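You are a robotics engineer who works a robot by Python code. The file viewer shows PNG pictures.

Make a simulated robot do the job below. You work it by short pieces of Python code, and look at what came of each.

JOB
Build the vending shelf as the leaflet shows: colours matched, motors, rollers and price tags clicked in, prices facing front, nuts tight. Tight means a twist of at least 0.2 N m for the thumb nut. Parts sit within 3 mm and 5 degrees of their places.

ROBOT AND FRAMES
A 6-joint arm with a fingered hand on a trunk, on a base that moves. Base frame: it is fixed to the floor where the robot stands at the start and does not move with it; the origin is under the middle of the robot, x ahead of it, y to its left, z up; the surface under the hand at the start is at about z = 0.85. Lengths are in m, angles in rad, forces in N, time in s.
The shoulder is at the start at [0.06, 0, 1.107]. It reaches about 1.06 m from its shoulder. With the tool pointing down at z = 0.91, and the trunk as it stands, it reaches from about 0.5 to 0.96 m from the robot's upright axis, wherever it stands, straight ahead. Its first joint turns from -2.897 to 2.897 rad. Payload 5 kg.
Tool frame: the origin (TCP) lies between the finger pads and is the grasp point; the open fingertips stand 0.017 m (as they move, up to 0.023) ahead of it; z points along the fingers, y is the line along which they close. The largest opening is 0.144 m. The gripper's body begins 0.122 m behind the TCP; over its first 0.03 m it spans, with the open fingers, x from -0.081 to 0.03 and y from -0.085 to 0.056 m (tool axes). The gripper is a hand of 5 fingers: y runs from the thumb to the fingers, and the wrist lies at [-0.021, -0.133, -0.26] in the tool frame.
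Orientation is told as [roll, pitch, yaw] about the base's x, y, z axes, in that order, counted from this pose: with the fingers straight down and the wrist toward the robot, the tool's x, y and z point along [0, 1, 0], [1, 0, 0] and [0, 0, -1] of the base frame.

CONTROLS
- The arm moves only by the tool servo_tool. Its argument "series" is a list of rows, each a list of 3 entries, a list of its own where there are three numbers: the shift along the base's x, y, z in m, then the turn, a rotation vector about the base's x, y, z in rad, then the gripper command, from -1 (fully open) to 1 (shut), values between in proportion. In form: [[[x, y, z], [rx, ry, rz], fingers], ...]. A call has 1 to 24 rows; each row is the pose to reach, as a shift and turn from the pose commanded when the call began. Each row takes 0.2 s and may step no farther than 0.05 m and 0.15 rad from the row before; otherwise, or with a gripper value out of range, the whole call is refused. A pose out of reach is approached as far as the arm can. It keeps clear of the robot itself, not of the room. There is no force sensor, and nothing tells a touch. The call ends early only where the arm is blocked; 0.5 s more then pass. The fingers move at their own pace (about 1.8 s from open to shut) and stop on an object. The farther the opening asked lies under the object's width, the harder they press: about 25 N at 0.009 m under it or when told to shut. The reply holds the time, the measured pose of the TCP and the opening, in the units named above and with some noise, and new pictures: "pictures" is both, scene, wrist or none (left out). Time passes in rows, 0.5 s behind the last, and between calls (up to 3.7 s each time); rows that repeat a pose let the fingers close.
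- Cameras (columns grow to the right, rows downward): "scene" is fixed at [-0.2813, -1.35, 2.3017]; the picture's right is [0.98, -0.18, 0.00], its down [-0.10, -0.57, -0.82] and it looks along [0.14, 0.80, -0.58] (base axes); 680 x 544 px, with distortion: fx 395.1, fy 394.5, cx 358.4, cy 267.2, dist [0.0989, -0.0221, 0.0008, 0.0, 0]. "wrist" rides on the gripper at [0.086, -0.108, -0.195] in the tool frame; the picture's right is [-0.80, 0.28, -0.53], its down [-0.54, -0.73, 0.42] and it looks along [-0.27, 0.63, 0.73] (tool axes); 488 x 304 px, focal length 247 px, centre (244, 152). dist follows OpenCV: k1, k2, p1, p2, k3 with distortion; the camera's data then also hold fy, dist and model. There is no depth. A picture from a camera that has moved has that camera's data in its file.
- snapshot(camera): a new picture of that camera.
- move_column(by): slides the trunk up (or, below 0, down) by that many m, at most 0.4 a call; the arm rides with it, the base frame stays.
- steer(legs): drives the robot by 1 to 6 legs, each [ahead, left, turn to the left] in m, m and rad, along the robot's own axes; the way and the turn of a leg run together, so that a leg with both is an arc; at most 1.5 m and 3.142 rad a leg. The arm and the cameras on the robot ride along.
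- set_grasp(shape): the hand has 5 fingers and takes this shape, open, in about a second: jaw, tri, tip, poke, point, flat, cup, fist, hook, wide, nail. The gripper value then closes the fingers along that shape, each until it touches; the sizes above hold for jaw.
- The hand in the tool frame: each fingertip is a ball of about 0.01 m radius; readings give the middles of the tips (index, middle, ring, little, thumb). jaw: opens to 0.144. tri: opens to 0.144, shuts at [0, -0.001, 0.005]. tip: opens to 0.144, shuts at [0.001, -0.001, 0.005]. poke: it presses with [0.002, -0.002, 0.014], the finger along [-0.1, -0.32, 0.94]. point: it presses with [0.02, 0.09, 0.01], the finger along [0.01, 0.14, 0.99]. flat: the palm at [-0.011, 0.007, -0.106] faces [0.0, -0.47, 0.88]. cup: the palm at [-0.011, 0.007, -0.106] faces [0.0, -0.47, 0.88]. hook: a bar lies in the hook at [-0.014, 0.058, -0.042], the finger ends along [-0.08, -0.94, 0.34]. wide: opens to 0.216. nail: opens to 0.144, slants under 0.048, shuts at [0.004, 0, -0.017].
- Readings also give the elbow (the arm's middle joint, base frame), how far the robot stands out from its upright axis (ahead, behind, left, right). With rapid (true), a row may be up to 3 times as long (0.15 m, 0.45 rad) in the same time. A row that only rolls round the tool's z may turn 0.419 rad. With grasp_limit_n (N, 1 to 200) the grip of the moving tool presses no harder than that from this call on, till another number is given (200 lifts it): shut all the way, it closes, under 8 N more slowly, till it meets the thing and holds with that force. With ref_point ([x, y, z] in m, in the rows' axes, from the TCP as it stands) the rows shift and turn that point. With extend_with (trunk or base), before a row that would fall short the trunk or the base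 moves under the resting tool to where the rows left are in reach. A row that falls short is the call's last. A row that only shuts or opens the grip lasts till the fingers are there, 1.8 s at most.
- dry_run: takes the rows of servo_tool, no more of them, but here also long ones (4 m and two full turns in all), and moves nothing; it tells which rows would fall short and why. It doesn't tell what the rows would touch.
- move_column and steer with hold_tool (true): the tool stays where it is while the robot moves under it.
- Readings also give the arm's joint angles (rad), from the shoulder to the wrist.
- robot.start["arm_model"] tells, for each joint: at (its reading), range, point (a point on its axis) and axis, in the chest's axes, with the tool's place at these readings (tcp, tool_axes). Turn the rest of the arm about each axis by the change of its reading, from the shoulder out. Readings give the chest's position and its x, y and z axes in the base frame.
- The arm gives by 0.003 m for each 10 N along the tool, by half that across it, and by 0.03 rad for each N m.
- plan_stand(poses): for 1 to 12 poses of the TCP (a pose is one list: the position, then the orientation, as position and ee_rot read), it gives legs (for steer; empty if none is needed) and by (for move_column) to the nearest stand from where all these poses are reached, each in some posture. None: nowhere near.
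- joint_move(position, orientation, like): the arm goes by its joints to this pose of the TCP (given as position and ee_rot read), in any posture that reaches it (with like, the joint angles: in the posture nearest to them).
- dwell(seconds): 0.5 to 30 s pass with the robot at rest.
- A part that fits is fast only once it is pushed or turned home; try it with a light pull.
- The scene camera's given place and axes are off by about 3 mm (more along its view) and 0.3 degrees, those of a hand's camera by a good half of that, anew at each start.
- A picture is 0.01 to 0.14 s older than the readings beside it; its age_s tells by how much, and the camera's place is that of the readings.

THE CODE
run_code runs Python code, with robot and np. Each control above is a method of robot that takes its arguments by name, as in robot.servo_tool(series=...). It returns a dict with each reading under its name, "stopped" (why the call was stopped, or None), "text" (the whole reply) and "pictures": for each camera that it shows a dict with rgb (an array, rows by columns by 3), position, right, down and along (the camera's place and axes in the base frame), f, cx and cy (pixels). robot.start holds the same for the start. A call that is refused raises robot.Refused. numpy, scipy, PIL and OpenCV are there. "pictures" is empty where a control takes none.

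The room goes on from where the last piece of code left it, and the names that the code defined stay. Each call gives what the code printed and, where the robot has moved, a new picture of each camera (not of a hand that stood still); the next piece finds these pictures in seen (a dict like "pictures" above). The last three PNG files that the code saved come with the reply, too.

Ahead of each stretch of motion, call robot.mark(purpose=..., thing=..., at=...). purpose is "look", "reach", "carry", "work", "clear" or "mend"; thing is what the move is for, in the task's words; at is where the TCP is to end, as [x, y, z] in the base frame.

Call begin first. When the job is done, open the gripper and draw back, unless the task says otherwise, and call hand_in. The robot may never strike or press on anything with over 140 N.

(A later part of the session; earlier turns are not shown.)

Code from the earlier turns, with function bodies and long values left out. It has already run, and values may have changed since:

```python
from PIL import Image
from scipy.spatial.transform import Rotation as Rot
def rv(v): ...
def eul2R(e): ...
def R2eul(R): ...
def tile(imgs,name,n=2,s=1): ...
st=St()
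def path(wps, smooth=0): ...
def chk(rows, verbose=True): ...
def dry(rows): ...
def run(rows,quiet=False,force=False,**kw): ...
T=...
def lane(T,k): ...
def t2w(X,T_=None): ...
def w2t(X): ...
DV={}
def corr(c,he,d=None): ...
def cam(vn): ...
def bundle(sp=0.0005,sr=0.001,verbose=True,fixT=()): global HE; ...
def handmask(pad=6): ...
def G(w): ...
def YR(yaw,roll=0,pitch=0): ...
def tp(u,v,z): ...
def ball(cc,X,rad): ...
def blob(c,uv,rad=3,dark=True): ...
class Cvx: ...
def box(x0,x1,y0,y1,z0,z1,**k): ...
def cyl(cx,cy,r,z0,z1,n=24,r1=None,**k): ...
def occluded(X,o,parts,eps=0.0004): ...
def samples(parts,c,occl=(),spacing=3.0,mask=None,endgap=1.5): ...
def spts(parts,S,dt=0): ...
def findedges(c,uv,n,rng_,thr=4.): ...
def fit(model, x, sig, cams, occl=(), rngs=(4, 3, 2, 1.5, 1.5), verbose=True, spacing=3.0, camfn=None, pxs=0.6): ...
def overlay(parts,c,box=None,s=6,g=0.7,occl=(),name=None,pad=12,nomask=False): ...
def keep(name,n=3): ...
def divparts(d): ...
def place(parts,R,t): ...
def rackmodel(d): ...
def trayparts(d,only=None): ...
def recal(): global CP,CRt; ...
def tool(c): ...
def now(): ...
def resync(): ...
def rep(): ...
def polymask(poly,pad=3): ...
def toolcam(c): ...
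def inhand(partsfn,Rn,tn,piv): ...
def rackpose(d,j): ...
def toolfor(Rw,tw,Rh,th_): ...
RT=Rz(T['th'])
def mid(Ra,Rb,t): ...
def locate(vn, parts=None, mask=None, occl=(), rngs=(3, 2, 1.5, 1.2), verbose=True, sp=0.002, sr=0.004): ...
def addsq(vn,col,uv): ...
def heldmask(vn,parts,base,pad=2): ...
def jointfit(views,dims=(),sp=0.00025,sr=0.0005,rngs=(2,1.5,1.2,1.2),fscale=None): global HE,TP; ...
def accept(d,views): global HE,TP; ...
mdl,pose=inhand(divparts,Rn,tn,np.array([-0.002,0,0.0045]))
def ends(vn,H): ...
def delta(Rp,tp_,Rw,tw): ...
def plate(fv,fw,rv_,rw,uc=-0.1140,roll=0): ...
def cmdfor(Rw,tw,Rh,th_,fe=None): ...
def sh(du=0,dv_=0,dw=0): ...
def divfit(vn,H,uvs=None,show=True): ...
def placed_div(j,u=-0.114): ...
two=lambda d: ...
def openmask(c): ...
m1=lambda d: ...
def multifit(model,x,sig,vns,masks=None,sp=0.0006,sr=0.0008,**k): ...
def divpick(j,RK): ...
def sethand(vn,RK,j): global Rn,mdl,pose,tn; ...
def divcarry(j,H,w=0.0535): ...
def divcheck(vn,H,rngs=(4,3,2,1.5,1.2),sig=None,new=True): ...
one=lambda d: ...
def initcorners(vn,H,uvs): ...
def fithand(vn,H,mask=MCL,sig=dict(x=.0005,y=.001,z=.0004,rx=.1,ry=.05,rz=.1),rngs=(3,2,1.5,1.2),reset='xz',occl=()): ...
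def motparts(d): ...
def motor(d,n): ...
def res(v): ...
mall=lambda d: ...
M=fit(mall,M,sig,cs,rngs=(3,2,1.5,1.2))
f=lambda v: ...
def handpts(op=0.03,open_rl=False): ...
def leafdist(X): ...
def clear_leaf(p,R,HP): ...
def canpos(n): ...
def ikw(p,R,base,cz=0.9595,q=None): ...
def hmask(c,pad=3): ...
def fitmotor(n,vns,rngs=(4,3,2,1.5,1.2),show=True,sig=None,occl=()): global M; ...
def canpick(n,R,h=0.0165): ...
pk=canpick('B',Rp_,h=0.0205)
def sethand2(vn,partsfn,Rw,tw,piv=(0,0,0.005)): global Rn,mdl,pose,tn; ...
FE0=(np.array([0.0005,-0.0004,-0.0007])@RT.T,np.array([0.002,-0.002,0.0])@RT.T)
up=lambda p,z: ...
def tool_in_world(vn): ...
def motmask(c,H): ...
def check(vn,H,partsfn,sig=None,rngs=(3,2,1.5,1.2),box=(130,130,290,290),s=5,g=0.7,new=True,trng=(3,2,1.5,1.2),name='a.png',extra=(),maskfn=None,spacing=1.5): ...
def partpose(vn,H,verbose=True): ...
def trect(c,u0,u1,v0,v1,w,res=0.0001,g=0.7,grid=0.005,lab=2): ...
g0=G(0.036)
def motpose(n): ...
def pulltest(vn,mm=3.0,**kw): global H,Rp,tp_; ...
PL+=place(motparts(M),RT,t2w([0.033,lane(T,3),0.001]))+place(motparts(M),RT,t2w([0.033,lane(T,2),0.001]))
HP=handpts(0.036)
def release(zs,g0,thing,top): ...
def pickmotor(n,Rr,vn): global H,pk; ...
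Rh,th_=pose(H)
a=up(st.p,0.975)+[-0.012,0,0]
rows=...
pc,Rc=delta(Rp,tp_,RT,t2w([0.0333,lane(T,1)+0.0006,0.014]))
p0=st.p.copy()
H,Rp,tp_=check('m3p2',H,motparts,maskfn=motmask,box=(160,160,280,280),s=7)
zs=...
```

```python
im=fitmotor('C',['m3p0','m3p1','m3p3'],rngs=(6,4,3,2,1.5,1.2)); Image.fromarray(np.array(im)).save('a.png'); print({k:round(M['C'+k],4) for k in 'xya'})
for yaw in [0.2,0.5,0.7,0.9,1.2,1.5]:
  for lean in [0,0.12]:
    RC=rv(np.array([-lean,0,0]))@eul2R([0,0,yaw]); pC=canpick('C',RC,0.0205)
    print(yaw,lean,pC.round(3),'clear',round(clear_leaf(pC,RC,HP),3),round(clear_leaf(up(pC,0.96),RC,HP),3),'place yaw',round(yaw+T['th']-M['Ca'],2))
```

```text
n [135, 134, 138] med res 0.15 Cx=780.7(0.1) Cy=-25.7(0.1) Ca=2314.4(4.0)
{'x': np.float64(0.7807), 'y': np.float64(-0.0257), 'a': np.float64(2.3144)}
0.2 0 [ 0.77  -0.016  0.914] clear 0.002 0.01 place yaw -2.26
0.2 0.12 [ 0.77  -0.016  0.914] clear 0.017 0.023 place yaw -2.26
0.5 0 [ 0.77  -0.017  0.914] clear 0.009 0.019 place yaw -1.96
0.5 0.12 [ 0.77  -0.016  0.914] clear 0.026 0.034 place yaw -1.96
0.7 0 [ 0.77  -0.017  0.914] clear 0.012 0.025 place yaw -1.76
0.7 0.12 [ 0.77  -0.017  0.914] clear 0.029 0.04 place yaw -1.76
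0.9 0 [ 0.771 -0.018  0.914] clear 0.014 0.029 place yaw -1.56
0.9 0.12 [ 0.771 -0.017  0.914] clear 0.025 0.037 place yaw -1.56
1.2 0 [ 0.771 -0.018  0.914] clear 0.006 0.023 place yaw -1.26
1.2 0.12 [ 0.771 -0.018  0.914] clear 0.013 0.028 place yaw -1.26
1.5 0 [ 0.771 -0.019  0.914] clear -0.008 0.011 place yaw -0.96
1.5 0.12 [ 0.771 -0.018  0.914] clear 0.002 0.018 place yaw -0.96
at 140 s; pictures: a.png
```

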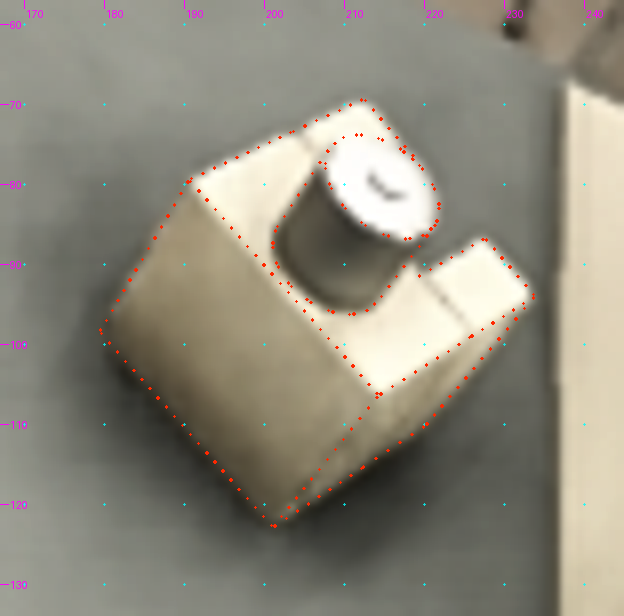

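```python
PL+=place(motparts(M),RT,t2w([0.0335,lane(T,1),0.001]))
RC=rv(np.array([-0.08,0,0]))@eul2R([0,0,0.8]); pC=canpick('C',RC,0.021)
hov=pC-RC[:,2]*0.046
pl=up(st.p,0.972)
rows2=path([(pl,None,g0,0.025),(hov+[-0.03,0.02,0.012],RC,g0,0.045,0.14),(hov,RC,g0,0.02)],smooth=1)
rows2=[(a,b,g0) for a,b,c in rows2]
print(min(clear_leaf(a,b,HP) for a,b,c in rows2),clear_leaf(pC,RC,HP), dry(rows2))
release(zs,g0,'motor',0.972)
robot.mark(purpose='reach',thing='motor',at=list(map(float,pC)))
run(rows2)
keep('m4g0')
im=fitmotor('C',['m4g0'],rngs=(4,3,2,1.5,1.2)); Image.fromarray(np.array(im)).save('a.png'); print({k:round(M['C'+k],4) for k in 'xya'}); rep()
```

```text
0.04141049639961179 0.024793463121168494 True
t 141.9 pos [0.5996, -0.0152, 0.9282] err mm [ 1.3 -0.   1.7] rot err [-0.003 -0.002 -0.001] w 0.0364 stopped None
t 145.2 pos [0.7714, -0.0145, 0.961] err mm [ 0.9 -0.9  0.6] rot err [ 0.002  0.002 -0.001] w 0.0364 stopped None
n [127] med res 0.16 Cx=779.6(0.1) Cy=-25.5(0.1) Ca=2312.8(5.8)
{'x': np.float64(0.7796), 'y': np.float64(-0.0255), 'a': np.float64(2.3128)}
tool tray-frame [213.4  71.8  99.4] eul [-0.0514  0.0584  0.9413] | err [-0.6  0.9 -0.7] [ 0.0017  0.0041 -0.0013] w 0.0364
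at 145 s; pictures: scene, wrist, a.png
```

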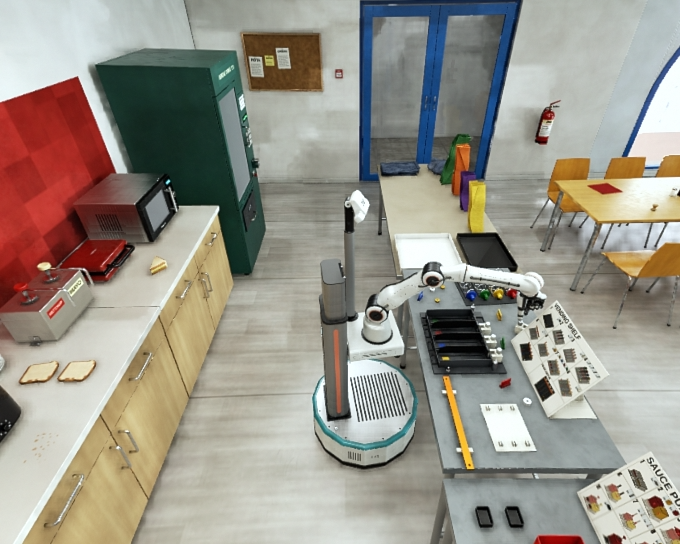

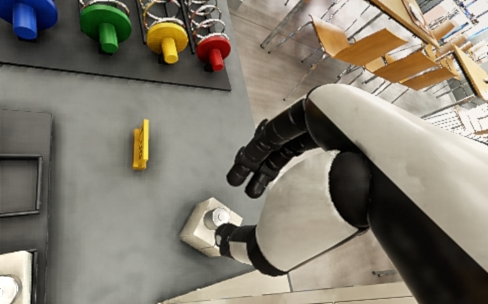

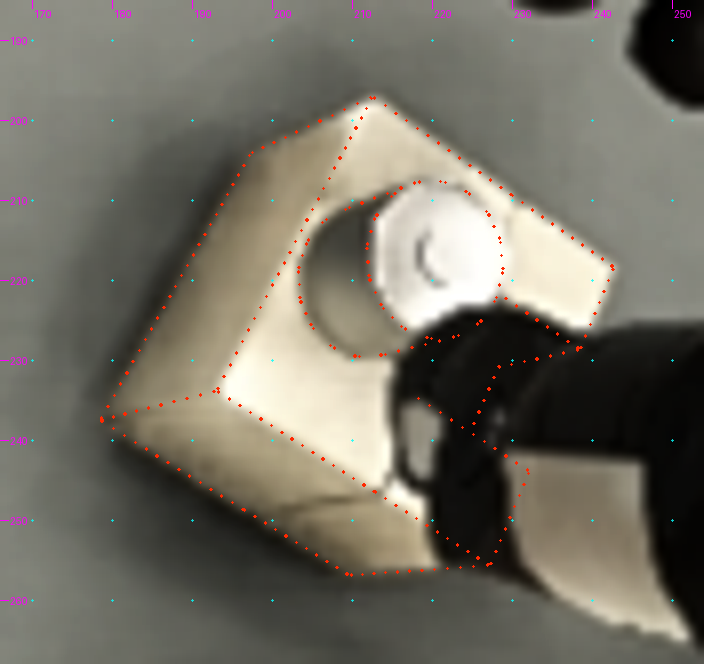

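```python
def pickmotor(n,Rr,vn,h=0.0205,off=(0.0004,-0.0012,0)):
    global H,pk
    pk=canpick(n,Rr,h)-np.array(off)
    robot.mark(purpose='reach',thing='motor',at=list(map(float,pk)))
    rows=path([(pk-0.02*Rr[:,2],Rr,g0,0.02),(pk,Rr,g0,0.01)])
    run(rows+[(pk,Rr,1),(pk,Rr,1)],grasp_limit_n=12)
    keep(vn)
    im=fitmotor(n,[vn],rngs=(4,3,2,1.5,1.2)); Image.fromarray(np.array(im)).save('a.png'); print({k:round(M[n+k],4) for k in 'xya'}); print(st.r['fingertips']); rep()
    H=sethand2(vn,motparts,*motpose(n)); H.update({k:M[k] for k in ['mL','mW','mH','mf','mn','mnb','cx','cr','ch']}); print(pose(H)[1])
pickmotor('C',RC,'m4g1',0.0212,(0.0002,0,0))
```

```text
t 148.0 pos [0.7697, -0.0181, 0.9158] err mm [ 0.5 -1.1  1.1] rot err [ 0.    -0.    -0.001] w 0.0129 stopped None
n [78] med res 0.20 Cx=778.0(0.1) Cy=-28.8(0.1) Ca=2343.4(7.0)
{'x': np.float64(0.778), 'y': np.float64(-0.0288), 'a': np.float64(2.3434)}
[[0.012, 0.0135, 0.0058], [-0.0118, 0.0167, 0.0055], [-0.0348, -0.0097, -0.0787], [-0.0504, -0.0125, -0.0877], [-0.0002, -0.0223, 0.0054]]
tool tray-frame [214.3  65.7  53.9] eul [-0.055   0.0586  0.9396] | err [ 1.  -1.6 -0.5] [-0.0005  0.0014 -0.0027] w 0.0129
[-0.0091  0.0022  0.0655]
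at 148 s; pictures: scene, wrist, a.png
```

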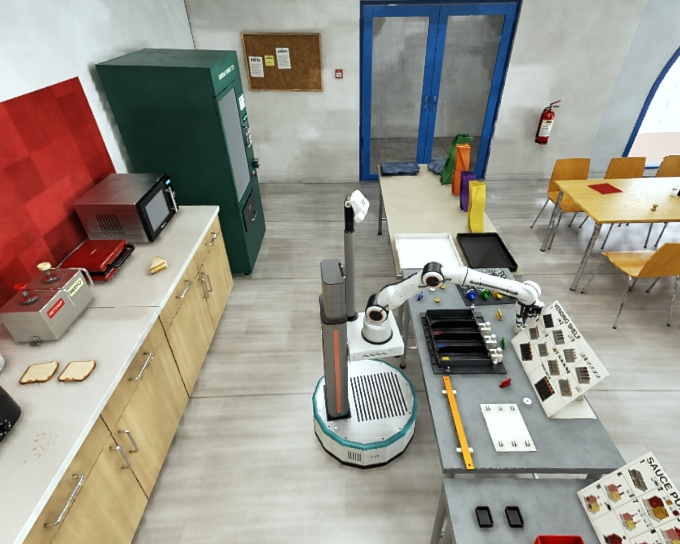

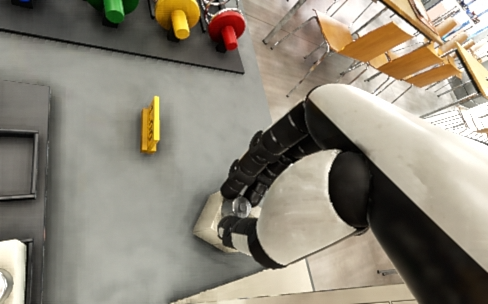

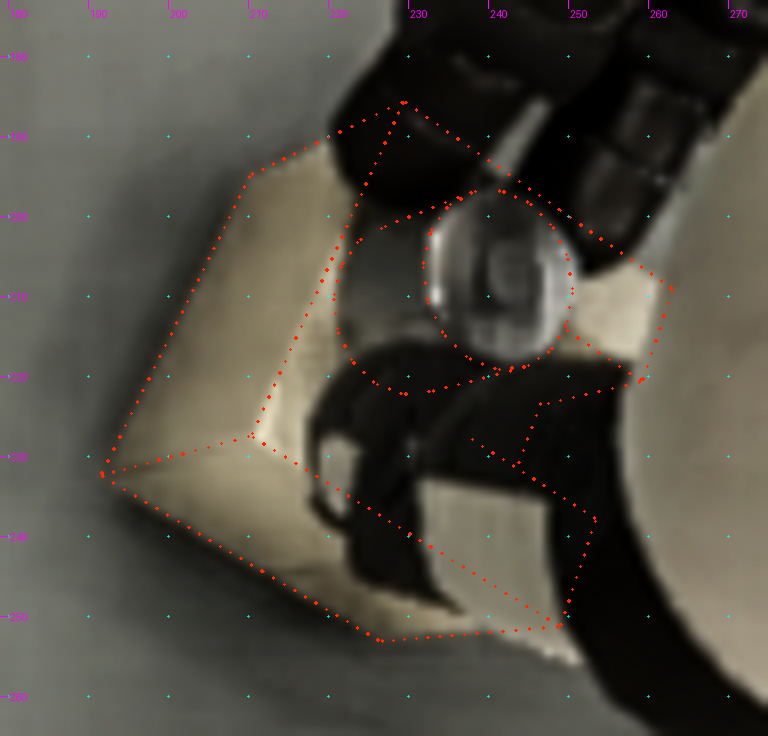

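```python
Rh,th_=pose(H)
pc,Rc=cmdfor(RT,t2w([0.036,lane(T,0),0.0165]),Rh,th_,FE0); print((w2t(pc)*1000).round(1),R2eul(RT.T@Rc))
robot.mark(purpose='carry',thing='motor',at=list(map(float,pc+[0,0,-0.015])))
print(Rot.from_matrix(Rc@st.R.T).as_rotvec())
rows=path([(st.p+[-0.002,0.004,0.015],None,1,0.015),(np.array([0.745,0.03,0.975]),mid(st.R,Rc,0.1),1,0.03),(up(pc+sh(22),0.982),Rc,1,0.04,0.145),(pc+sh(4,0,16),Rc,1,0.02),(pc,Rc,1,0.01)],smooth=1)
print(len(rows),min(clear_leaf(a,b,HP) for a,b,c in rows)); chk(rows)
run(rows+[rows[-1]])
H,Rp,tp_=check('m4p0',H,motparts,maskfn=motmask,box=(160,160,280,280),s=7); rep()
```

```text
[ 48.3 126.7  82.1] [-0.0571  0.0566 -1.5479]
[-0.0019 -0.0001 -2.4901]
25 0.029422010774908157
rows 25 bad [] maxdq [0.03 0.07 0.   0.08 0.14 0.12 0.25] 
 qend [-0.06  0.29  0.    1.56 -1.13  1.79  1.29] min|q5| 0.89 qmin [-0.06  0.18  0.    1.05 -1.17  0.89 -1.77] qmax [0.4  0.68 0.   1.62 0.17 1.87 1.29]
t 151.6 pos [0.6923, 0.0445, 0.9791] err mm [ 1.7 -1.6  0.6] rot err [-0.002 -0.001  0.002] w 0.0124 stopped None
t 154.6 pos [0.6168, 0.0637, 0.9412] err mm [ 2.4 -1.7 -1.2] rot err [-0.     0.004 -0.001] w 0.0124 stopped None
n [668] med res 0.34 a=-1.0(0.2) b=0.4(0.2) c=0.7(0.3) d=-0.6(0.7) e=0.7(0.7) f=0.6(0.4)
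n [134] med res 0.21 x=-0.4(0.2) y=1.2(0.3) z=-0.4(0.4) rx=36.3(4.9) ry=33.7(4.1) rz=1.3(4.4)
part at [ 36.  129.9  16.4] rot [ 0.0334 -0.0266 -0.007 ]
tool tray-frame [ 48.6 127.7  80.3] eul [-0.0605  0.0558 -1.5503] | err [ 0.4  1.  -1.8] [-0.0009  0.0034 -0.0022] w 0.0124
at 155 s; pictures: scene, wrist, a.png
```

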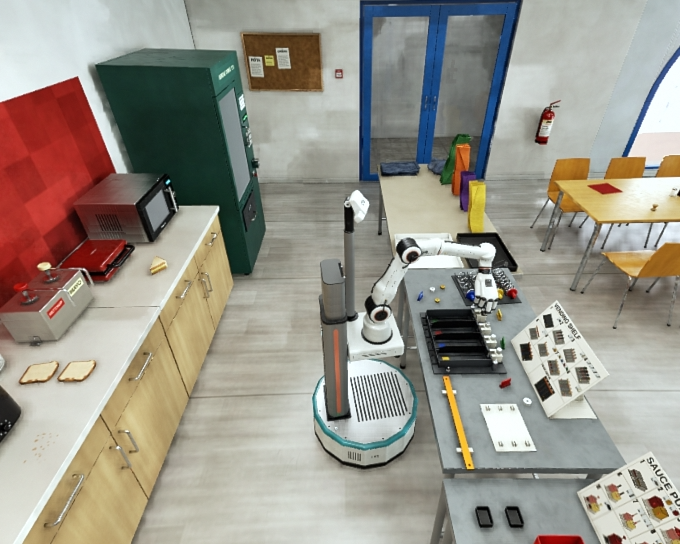

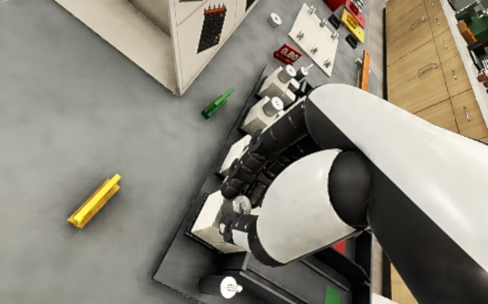

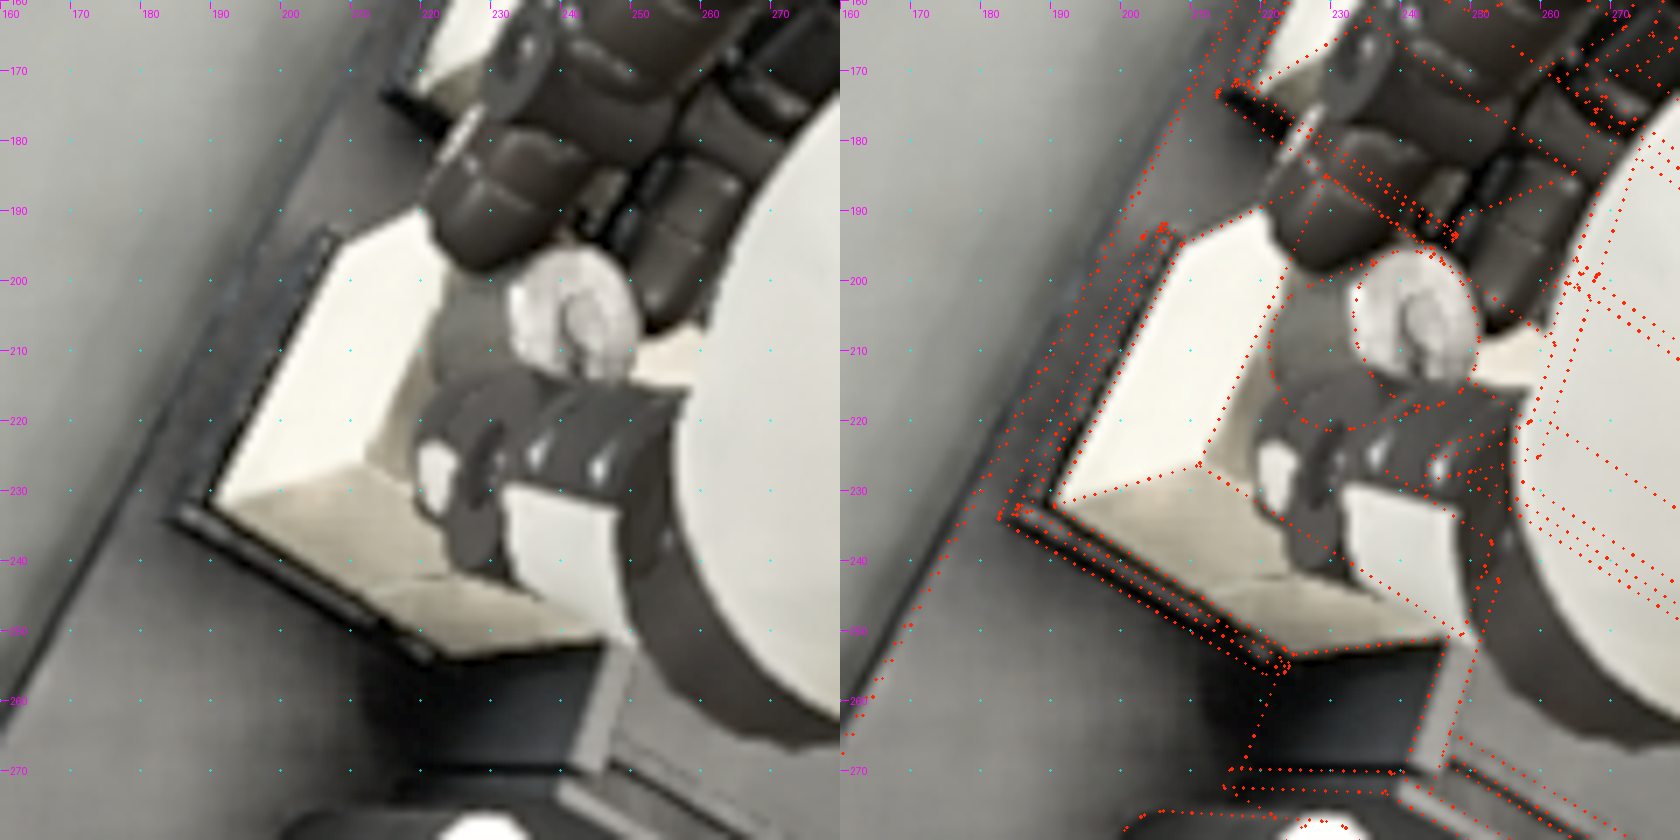

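```python
pc,Rc=delta(Rp,tp_,RT,t2w([0.0340,lane(T,0)+0.0004,0.0135]))
run(path([(pc,Rc,1,0.004,0.025)]))
H,Rp,tp_=check('m4p1',H,motparts,maskfn=motmask,box=(160,160,280,280),s=7); rep()
```

```text
t 155.5 pos [0.6158, 0.0646, 0.9394] err mm [ 1.6 -1.2  0.1] rot err [ 0.003  0.004 -0.   ] w 0.0124 stopped None
n [649] med res 0.32 a=-1.7(0.2) b=0.6(0.2) c=0.5(0.3) d=-0.3(0.7) e=0.8(0.7) f=0.7(0.5)
n [134] med res 0.15 x=-0.9(0.2) y=1.9(0.3) z=-0.5(0.4) rx=54.1(4.9) ry=47.9(4.0) rz=2.0(4.5)
part at [ 35.  128.4  14.3] rot [ 0.0204 -0.015  -0.0023]
tool tray-frame [ 49.6 127.8  78.2] eul [-0.0864  0.0252 -1.5442] | err [ 1.6  0.7 -0.8] [ 0.0012  0.0019 -0.0022] w 0.0124
at 155 s; pictures: scene, wrist, a.png
```

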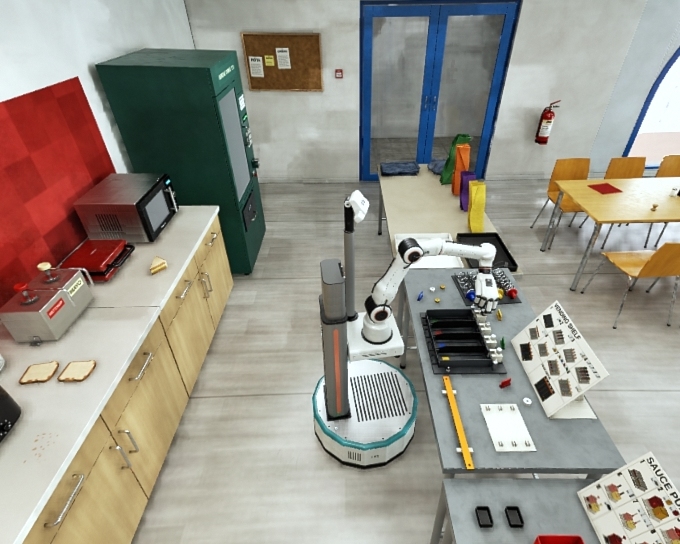

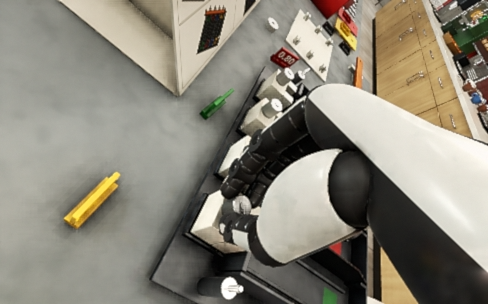

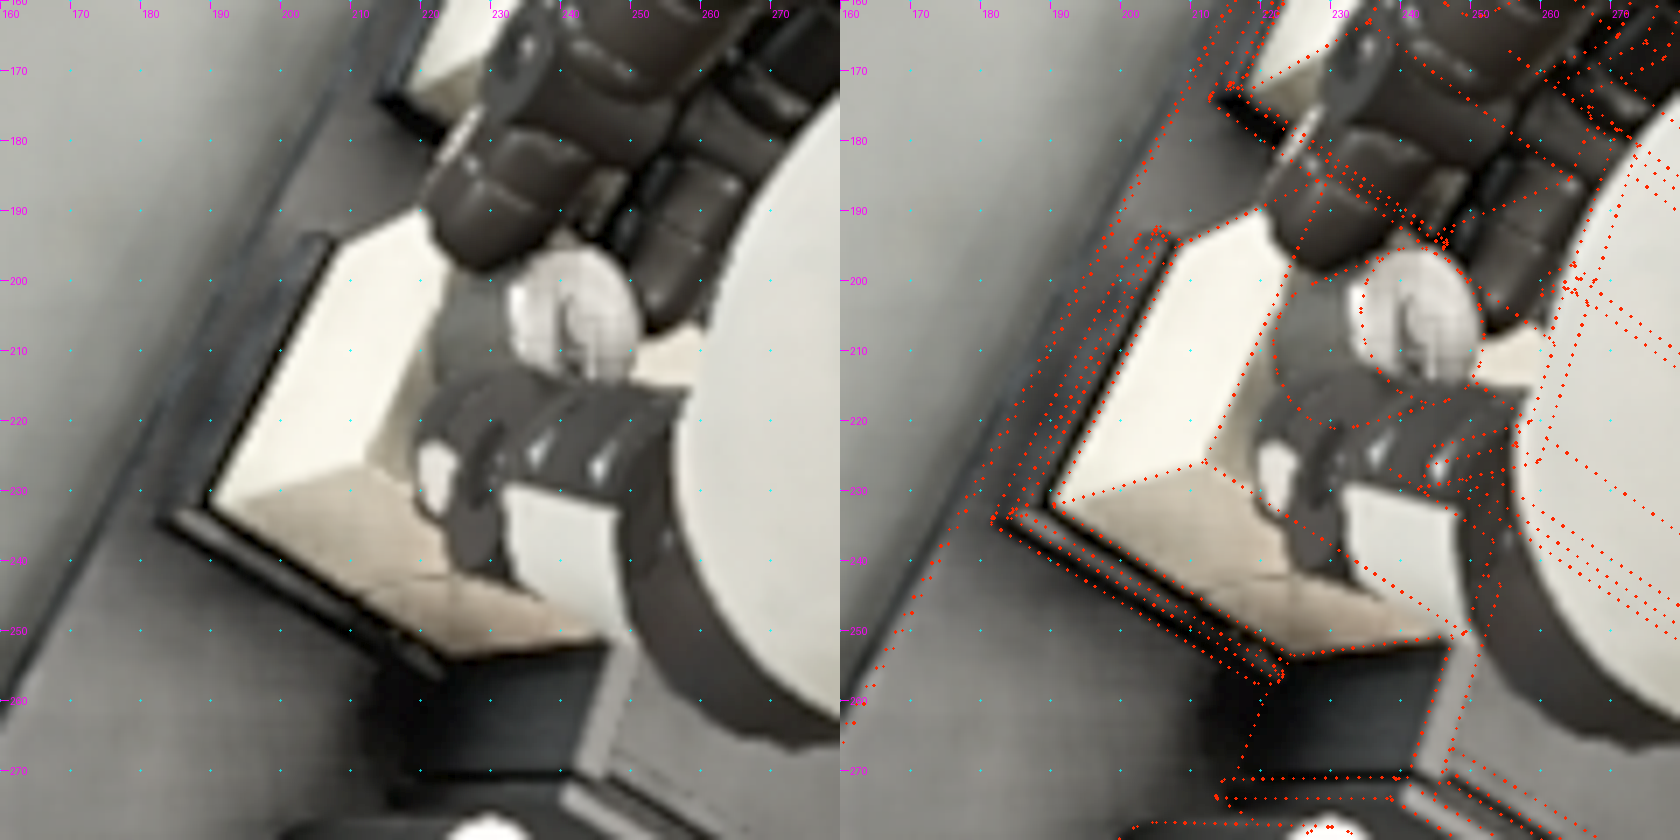

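```python
pc=st.p+sh(-0.9,-0.5,0)
run(path([(pc+[0,0,-0.001],None,1),(pc+[0,0,-0.008],None,1,0.0026)]))
H.update(dict(x=-0.0004,y=0.001,z=-0.0004,rx=0.03,ry=0.028))
H,Rp,tp_=check('m4p2',H,motparts,maskfn=motmask,box=(160,160,280,280),s=7,sig=dict(x=.0005,y=.0005,z=.0005,rx=.005,ry=.005,rz=.03)); rep()
```

```text
t 156.6 pos [0.6157, 0.0653, 0.9346] err mm [ 2.4 -0.1  3.3] rot err [0.002 0.002 0.002] w 0.0124 stopped None
n [638] med res 0.34 a=-1.0(0.2) b=1.6(0.2) c=0.1(0.3) d=0.1(0.7) e=0.9(0.7) f=-0.2(0.5)
n [107] med res 0.39 x=-0.7(0.2) y=1.0(0.3) z=-0.8(0.4) rx=33.5(3.8) ry=32.0(3.7) rz=-19.2(6.1)
part at [ 33.7 127.4   9.5] rot [ 0.002  -0.0019  0.0231]
tool tray-frame [ 48.6 126.1  73.4] eul [-0.0849  0.0258 -1.5412] | err [ 1.5 -0.5  2.4] [0.0019 0.0005 0.0008] w 0.0124
at 157 s; pictures: scene, wrist, a.png
```

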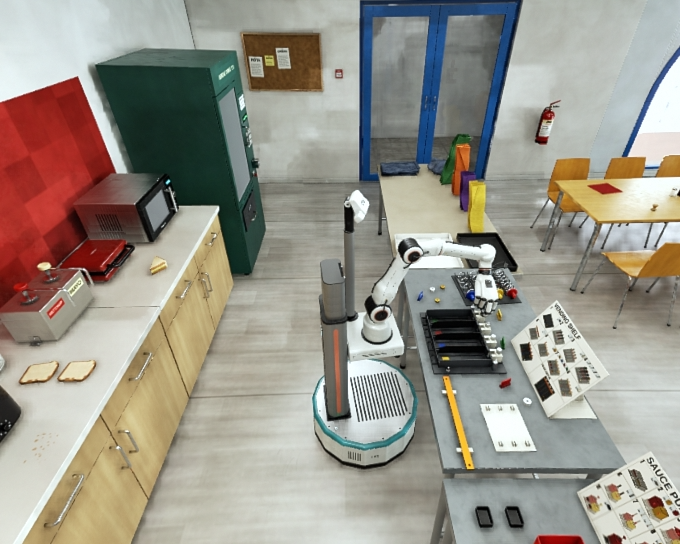

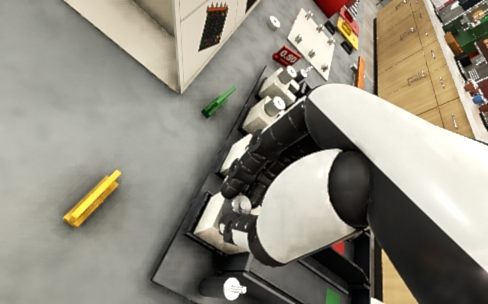

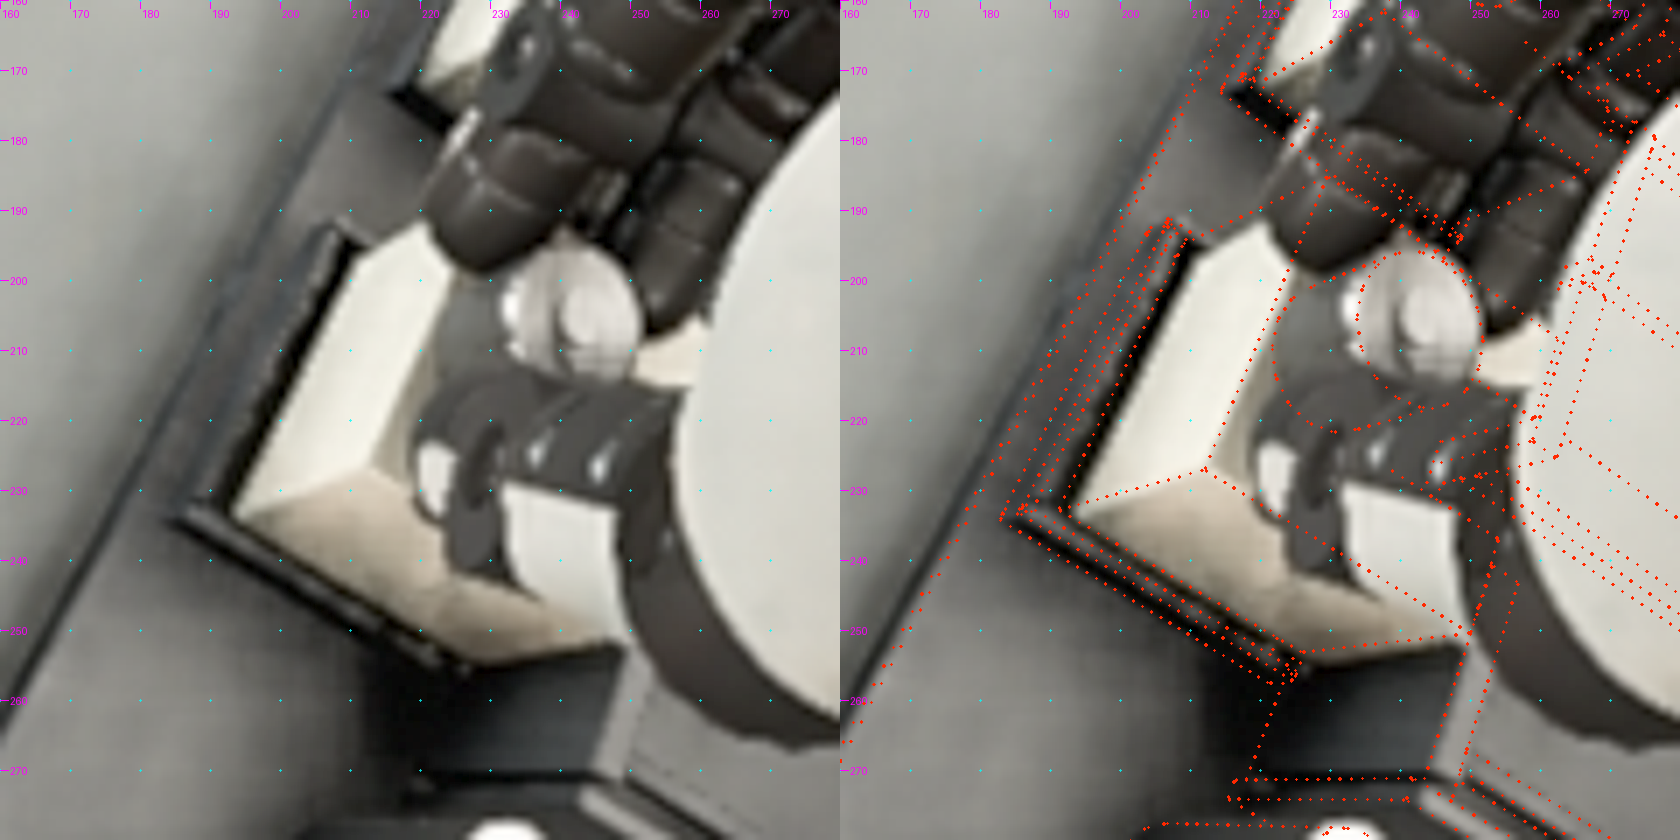

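```python
H2=dict(H); H2.update(dict(x=0.0,y=0.0008,z=-0.0005,rx=0.02,ry=-0.02,rz=0))
H2,Rp,tp_=check('m4p2',H2,motparts,maskfn=motmask,box=(160,160,280,280),s=7,new=False,sig=dict(x=.001,y=.001,z=.0005,rx=.03,ry=.03,rz=.03),rngs=(2,1.5,1.2,1.2),name='b.png')
ims=[trect(cam(n),-0.005,0.075,0.09,0.165,0.0085,res=0.00012) for n in ['m4p1','m4p2']]
tile(ims,'c.png',2)
```

```text
n [660] med res 0.35 a=-0.9(0.2) b=1.6(0.2) c=0.2(0.3) d=-0.0(0.7) e=0.9(0.7) f=-0.3(0.5)
n [121] med res 0.17 x=-1.0(0.2) y=1.8(0.3) z=-0.6(0.4) rx=50.5(5.5) ry=-14.5(4.2) rz=0.8(4.9)
part at [ 30.7 127.7  10. ] rot [0.0162 0.0459 0.0037]
at 157 s; pictures: b.png, c.png
```

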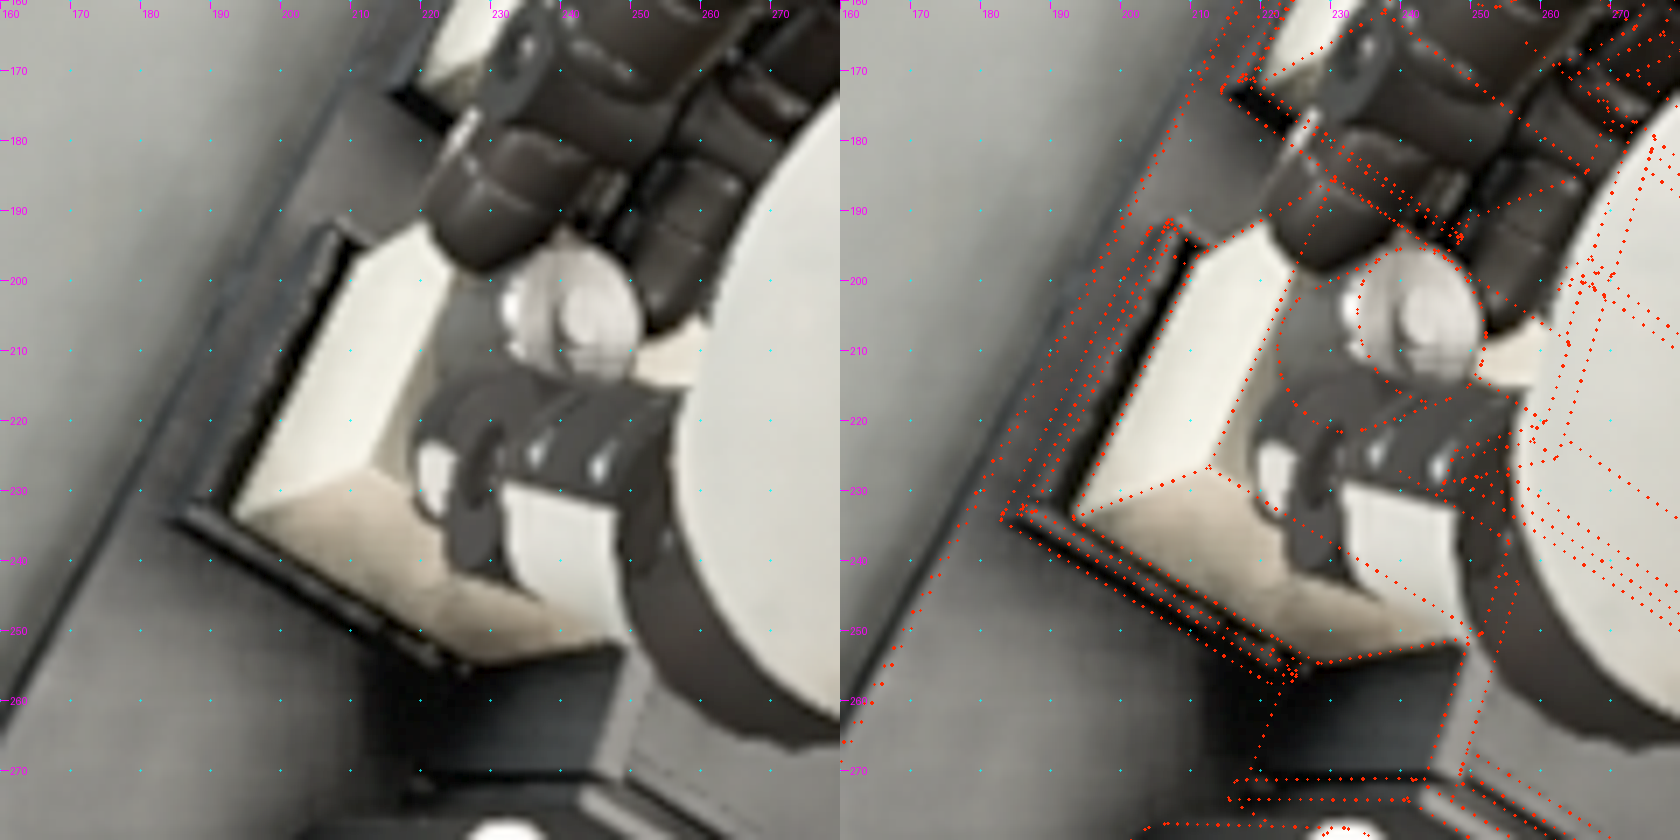

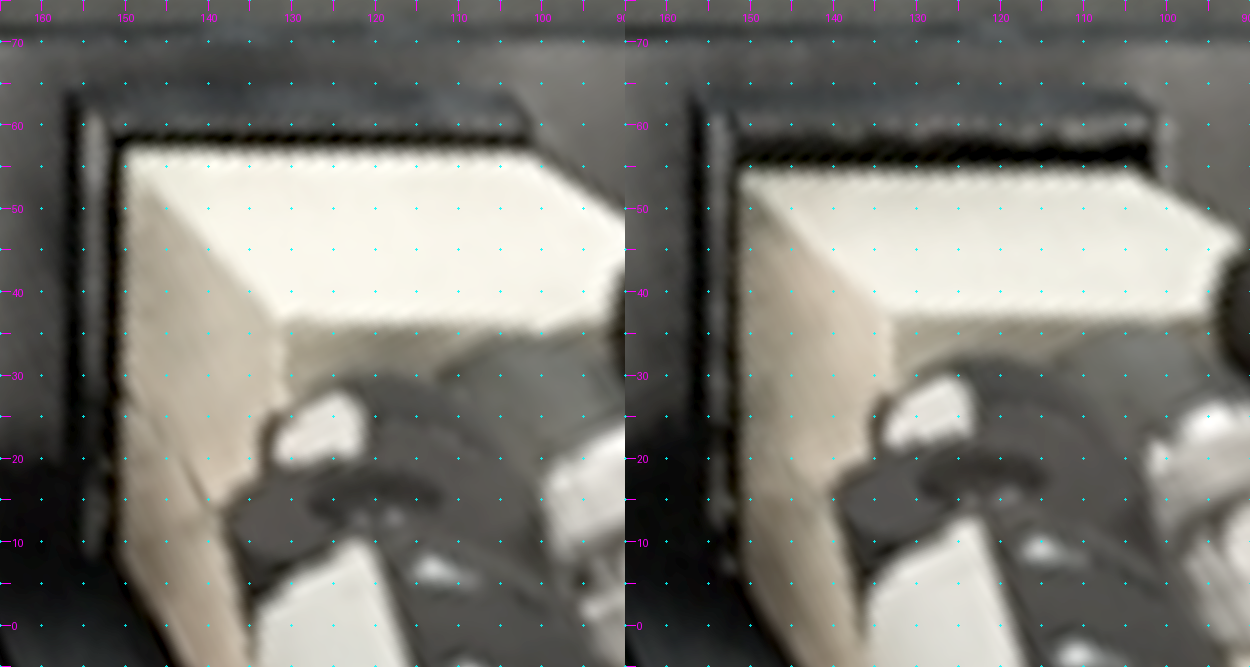

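```python
for n in ['m4g0','m4g1']:
    DV[n]=locate(n,occl=PL,rngs=(3,2,1.5,1.2),sp=0.001,sr=0.001)
ims=[trect(cam(n),-0.005,0.075,0.09,0.165,0.0095,res=0.00015,g=0.5) for n in ['m3p0','m3p3','m4g0','m4g1','m2p0','m2p3']]
for n in ['m3p0','m3p3','m4g0','m4g1','m2p0','m2p3','m4p2']: print(n,(w2t(cam(n)['position'])*1000).round())
tile(ims,'c.png',3)
```

```text
n [338] med res 0.37 a=0.0(0.3) b=-0.6(0.3) c=2.0(0.5) d=0.2(0.9) e=-0.1(1.0) f=-0.9(0.7)
n [330] med res 0.51 a=0.3(0.2) b=-0.2(0.3) c=1.5(0.5) d=0.4(1.0) e=0.3(1.0) f=1.0(0.7)
m3p0 [-27. 163. 275.]
m3p3 [-28. 166. 258.]
m4g0 [ 78.  50. 296.]
m4g1 [ 79.  45. 250.]
m2p0 [ -78. -106.  275.]
m2p3 [ -79. -108.  260.]
m4p2 [148. 233. 262.]
at 157 s; pictures: c.png
```

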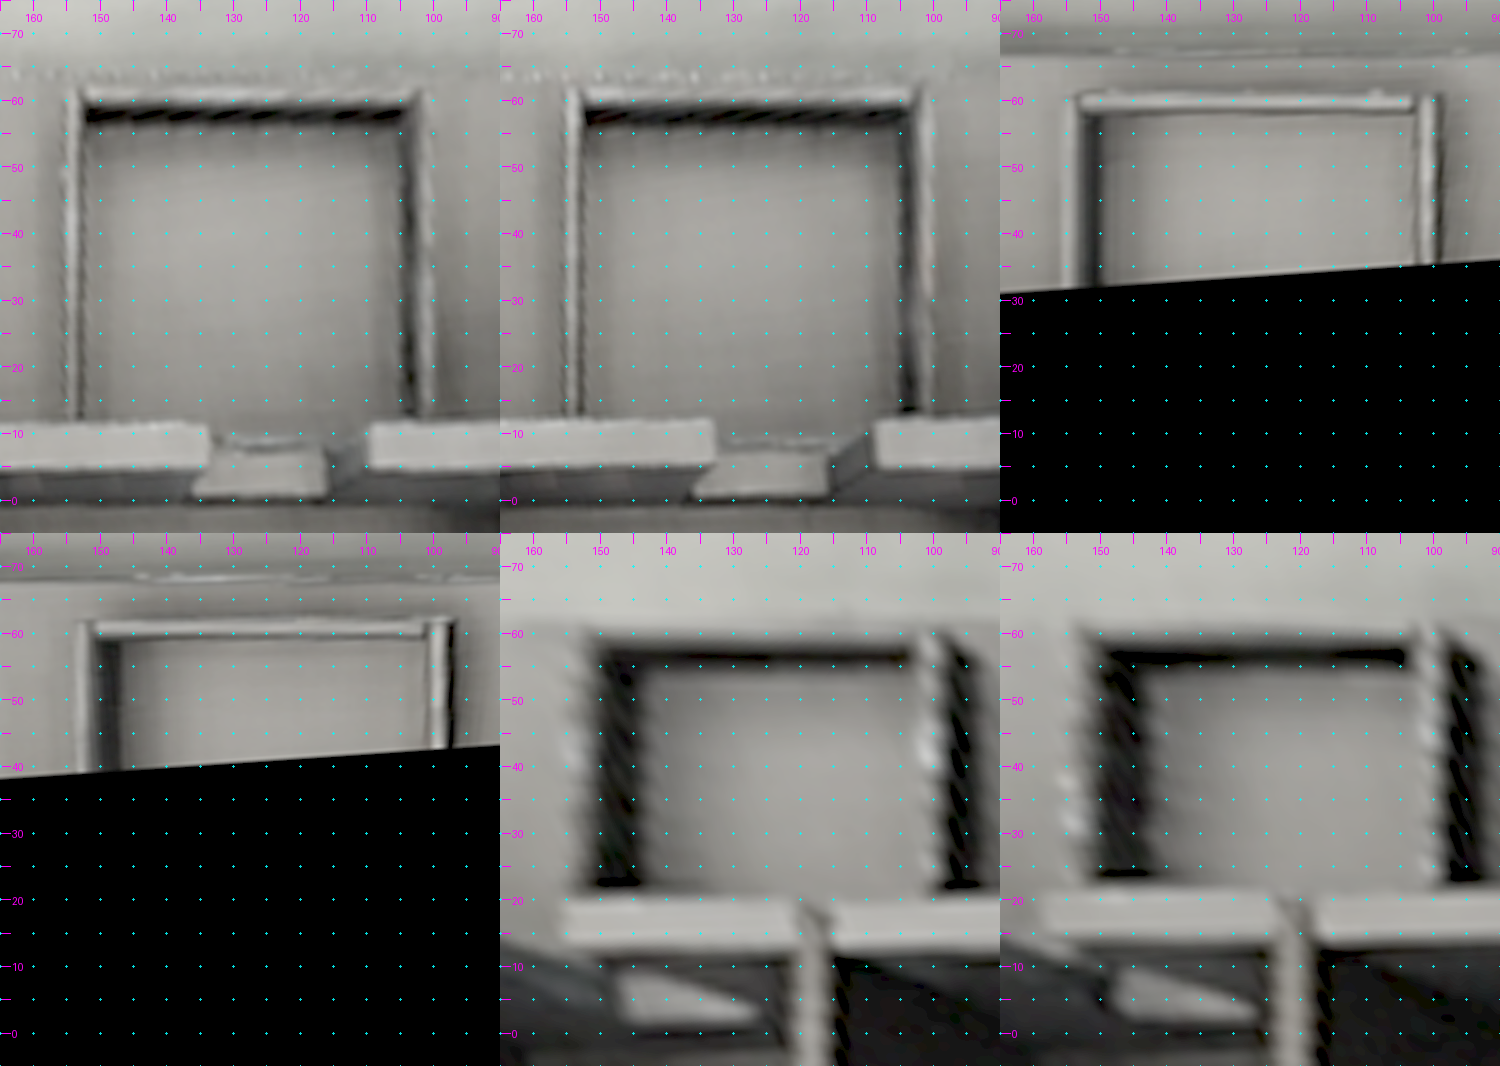

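```python
robot.mark(purpose='mend',thing='motor',at=list(map(float,st.p+sh(1.2,0,6.5))))
run(path([(st.p+[0,0,0.0055],None,1),(st.p+sh(1.2,0,6.5),None,1)]))
H=dict(H2); H.update(ry=0.02)
H,Rp,tp_=check('m4p3',H,motparts,maskfn=motmask,box=(160,160,280,280),s=7,sig=dict(x=.001,y=.001,z=.0005,rx=.03,ry=.03,rz=.03)); rep()
tile([trect(cam('m4p3'),-0.005,0.075,0.09,0.165,w,res=0.00012) for w in [0.0095,w2t(tp_)[2]]],'c.png',2)
```

```text
t 157.4 pos [0.6158, 0.0656, 0.938] err mm [1.4 0.4 0.2] rot err [ 0.003  0.004 -0.   ] w 0.0123 stopped None
n [542] med res 0.36 a=0.1(0.2) b=0.5(0.2) c=1.8(0.3) d=0.0(0.7) e=0.7(0.7) f=0.0(0.5)
n [126] med res 0.24 x=-0.9(0.2) y=1.9(0.3) z=-0.6(0.4) rx=50.2(5.5) ry=34.5(4.3) rz=9.0(4.6)
part at [ 36.9 128.4  15.1] rot [ 0.0165 -0.0021 -0.0088]
tool tray-frame [ 50.5 127.5  77.5] eul [-0.0858  0.0256 -1.5438] | err [ 2.2  1.  -0. ] [ 0.0016  0.0013 -0.0018] w 0.0123
at 157 s; pictures: scene, wrist, a.png, c.png
```

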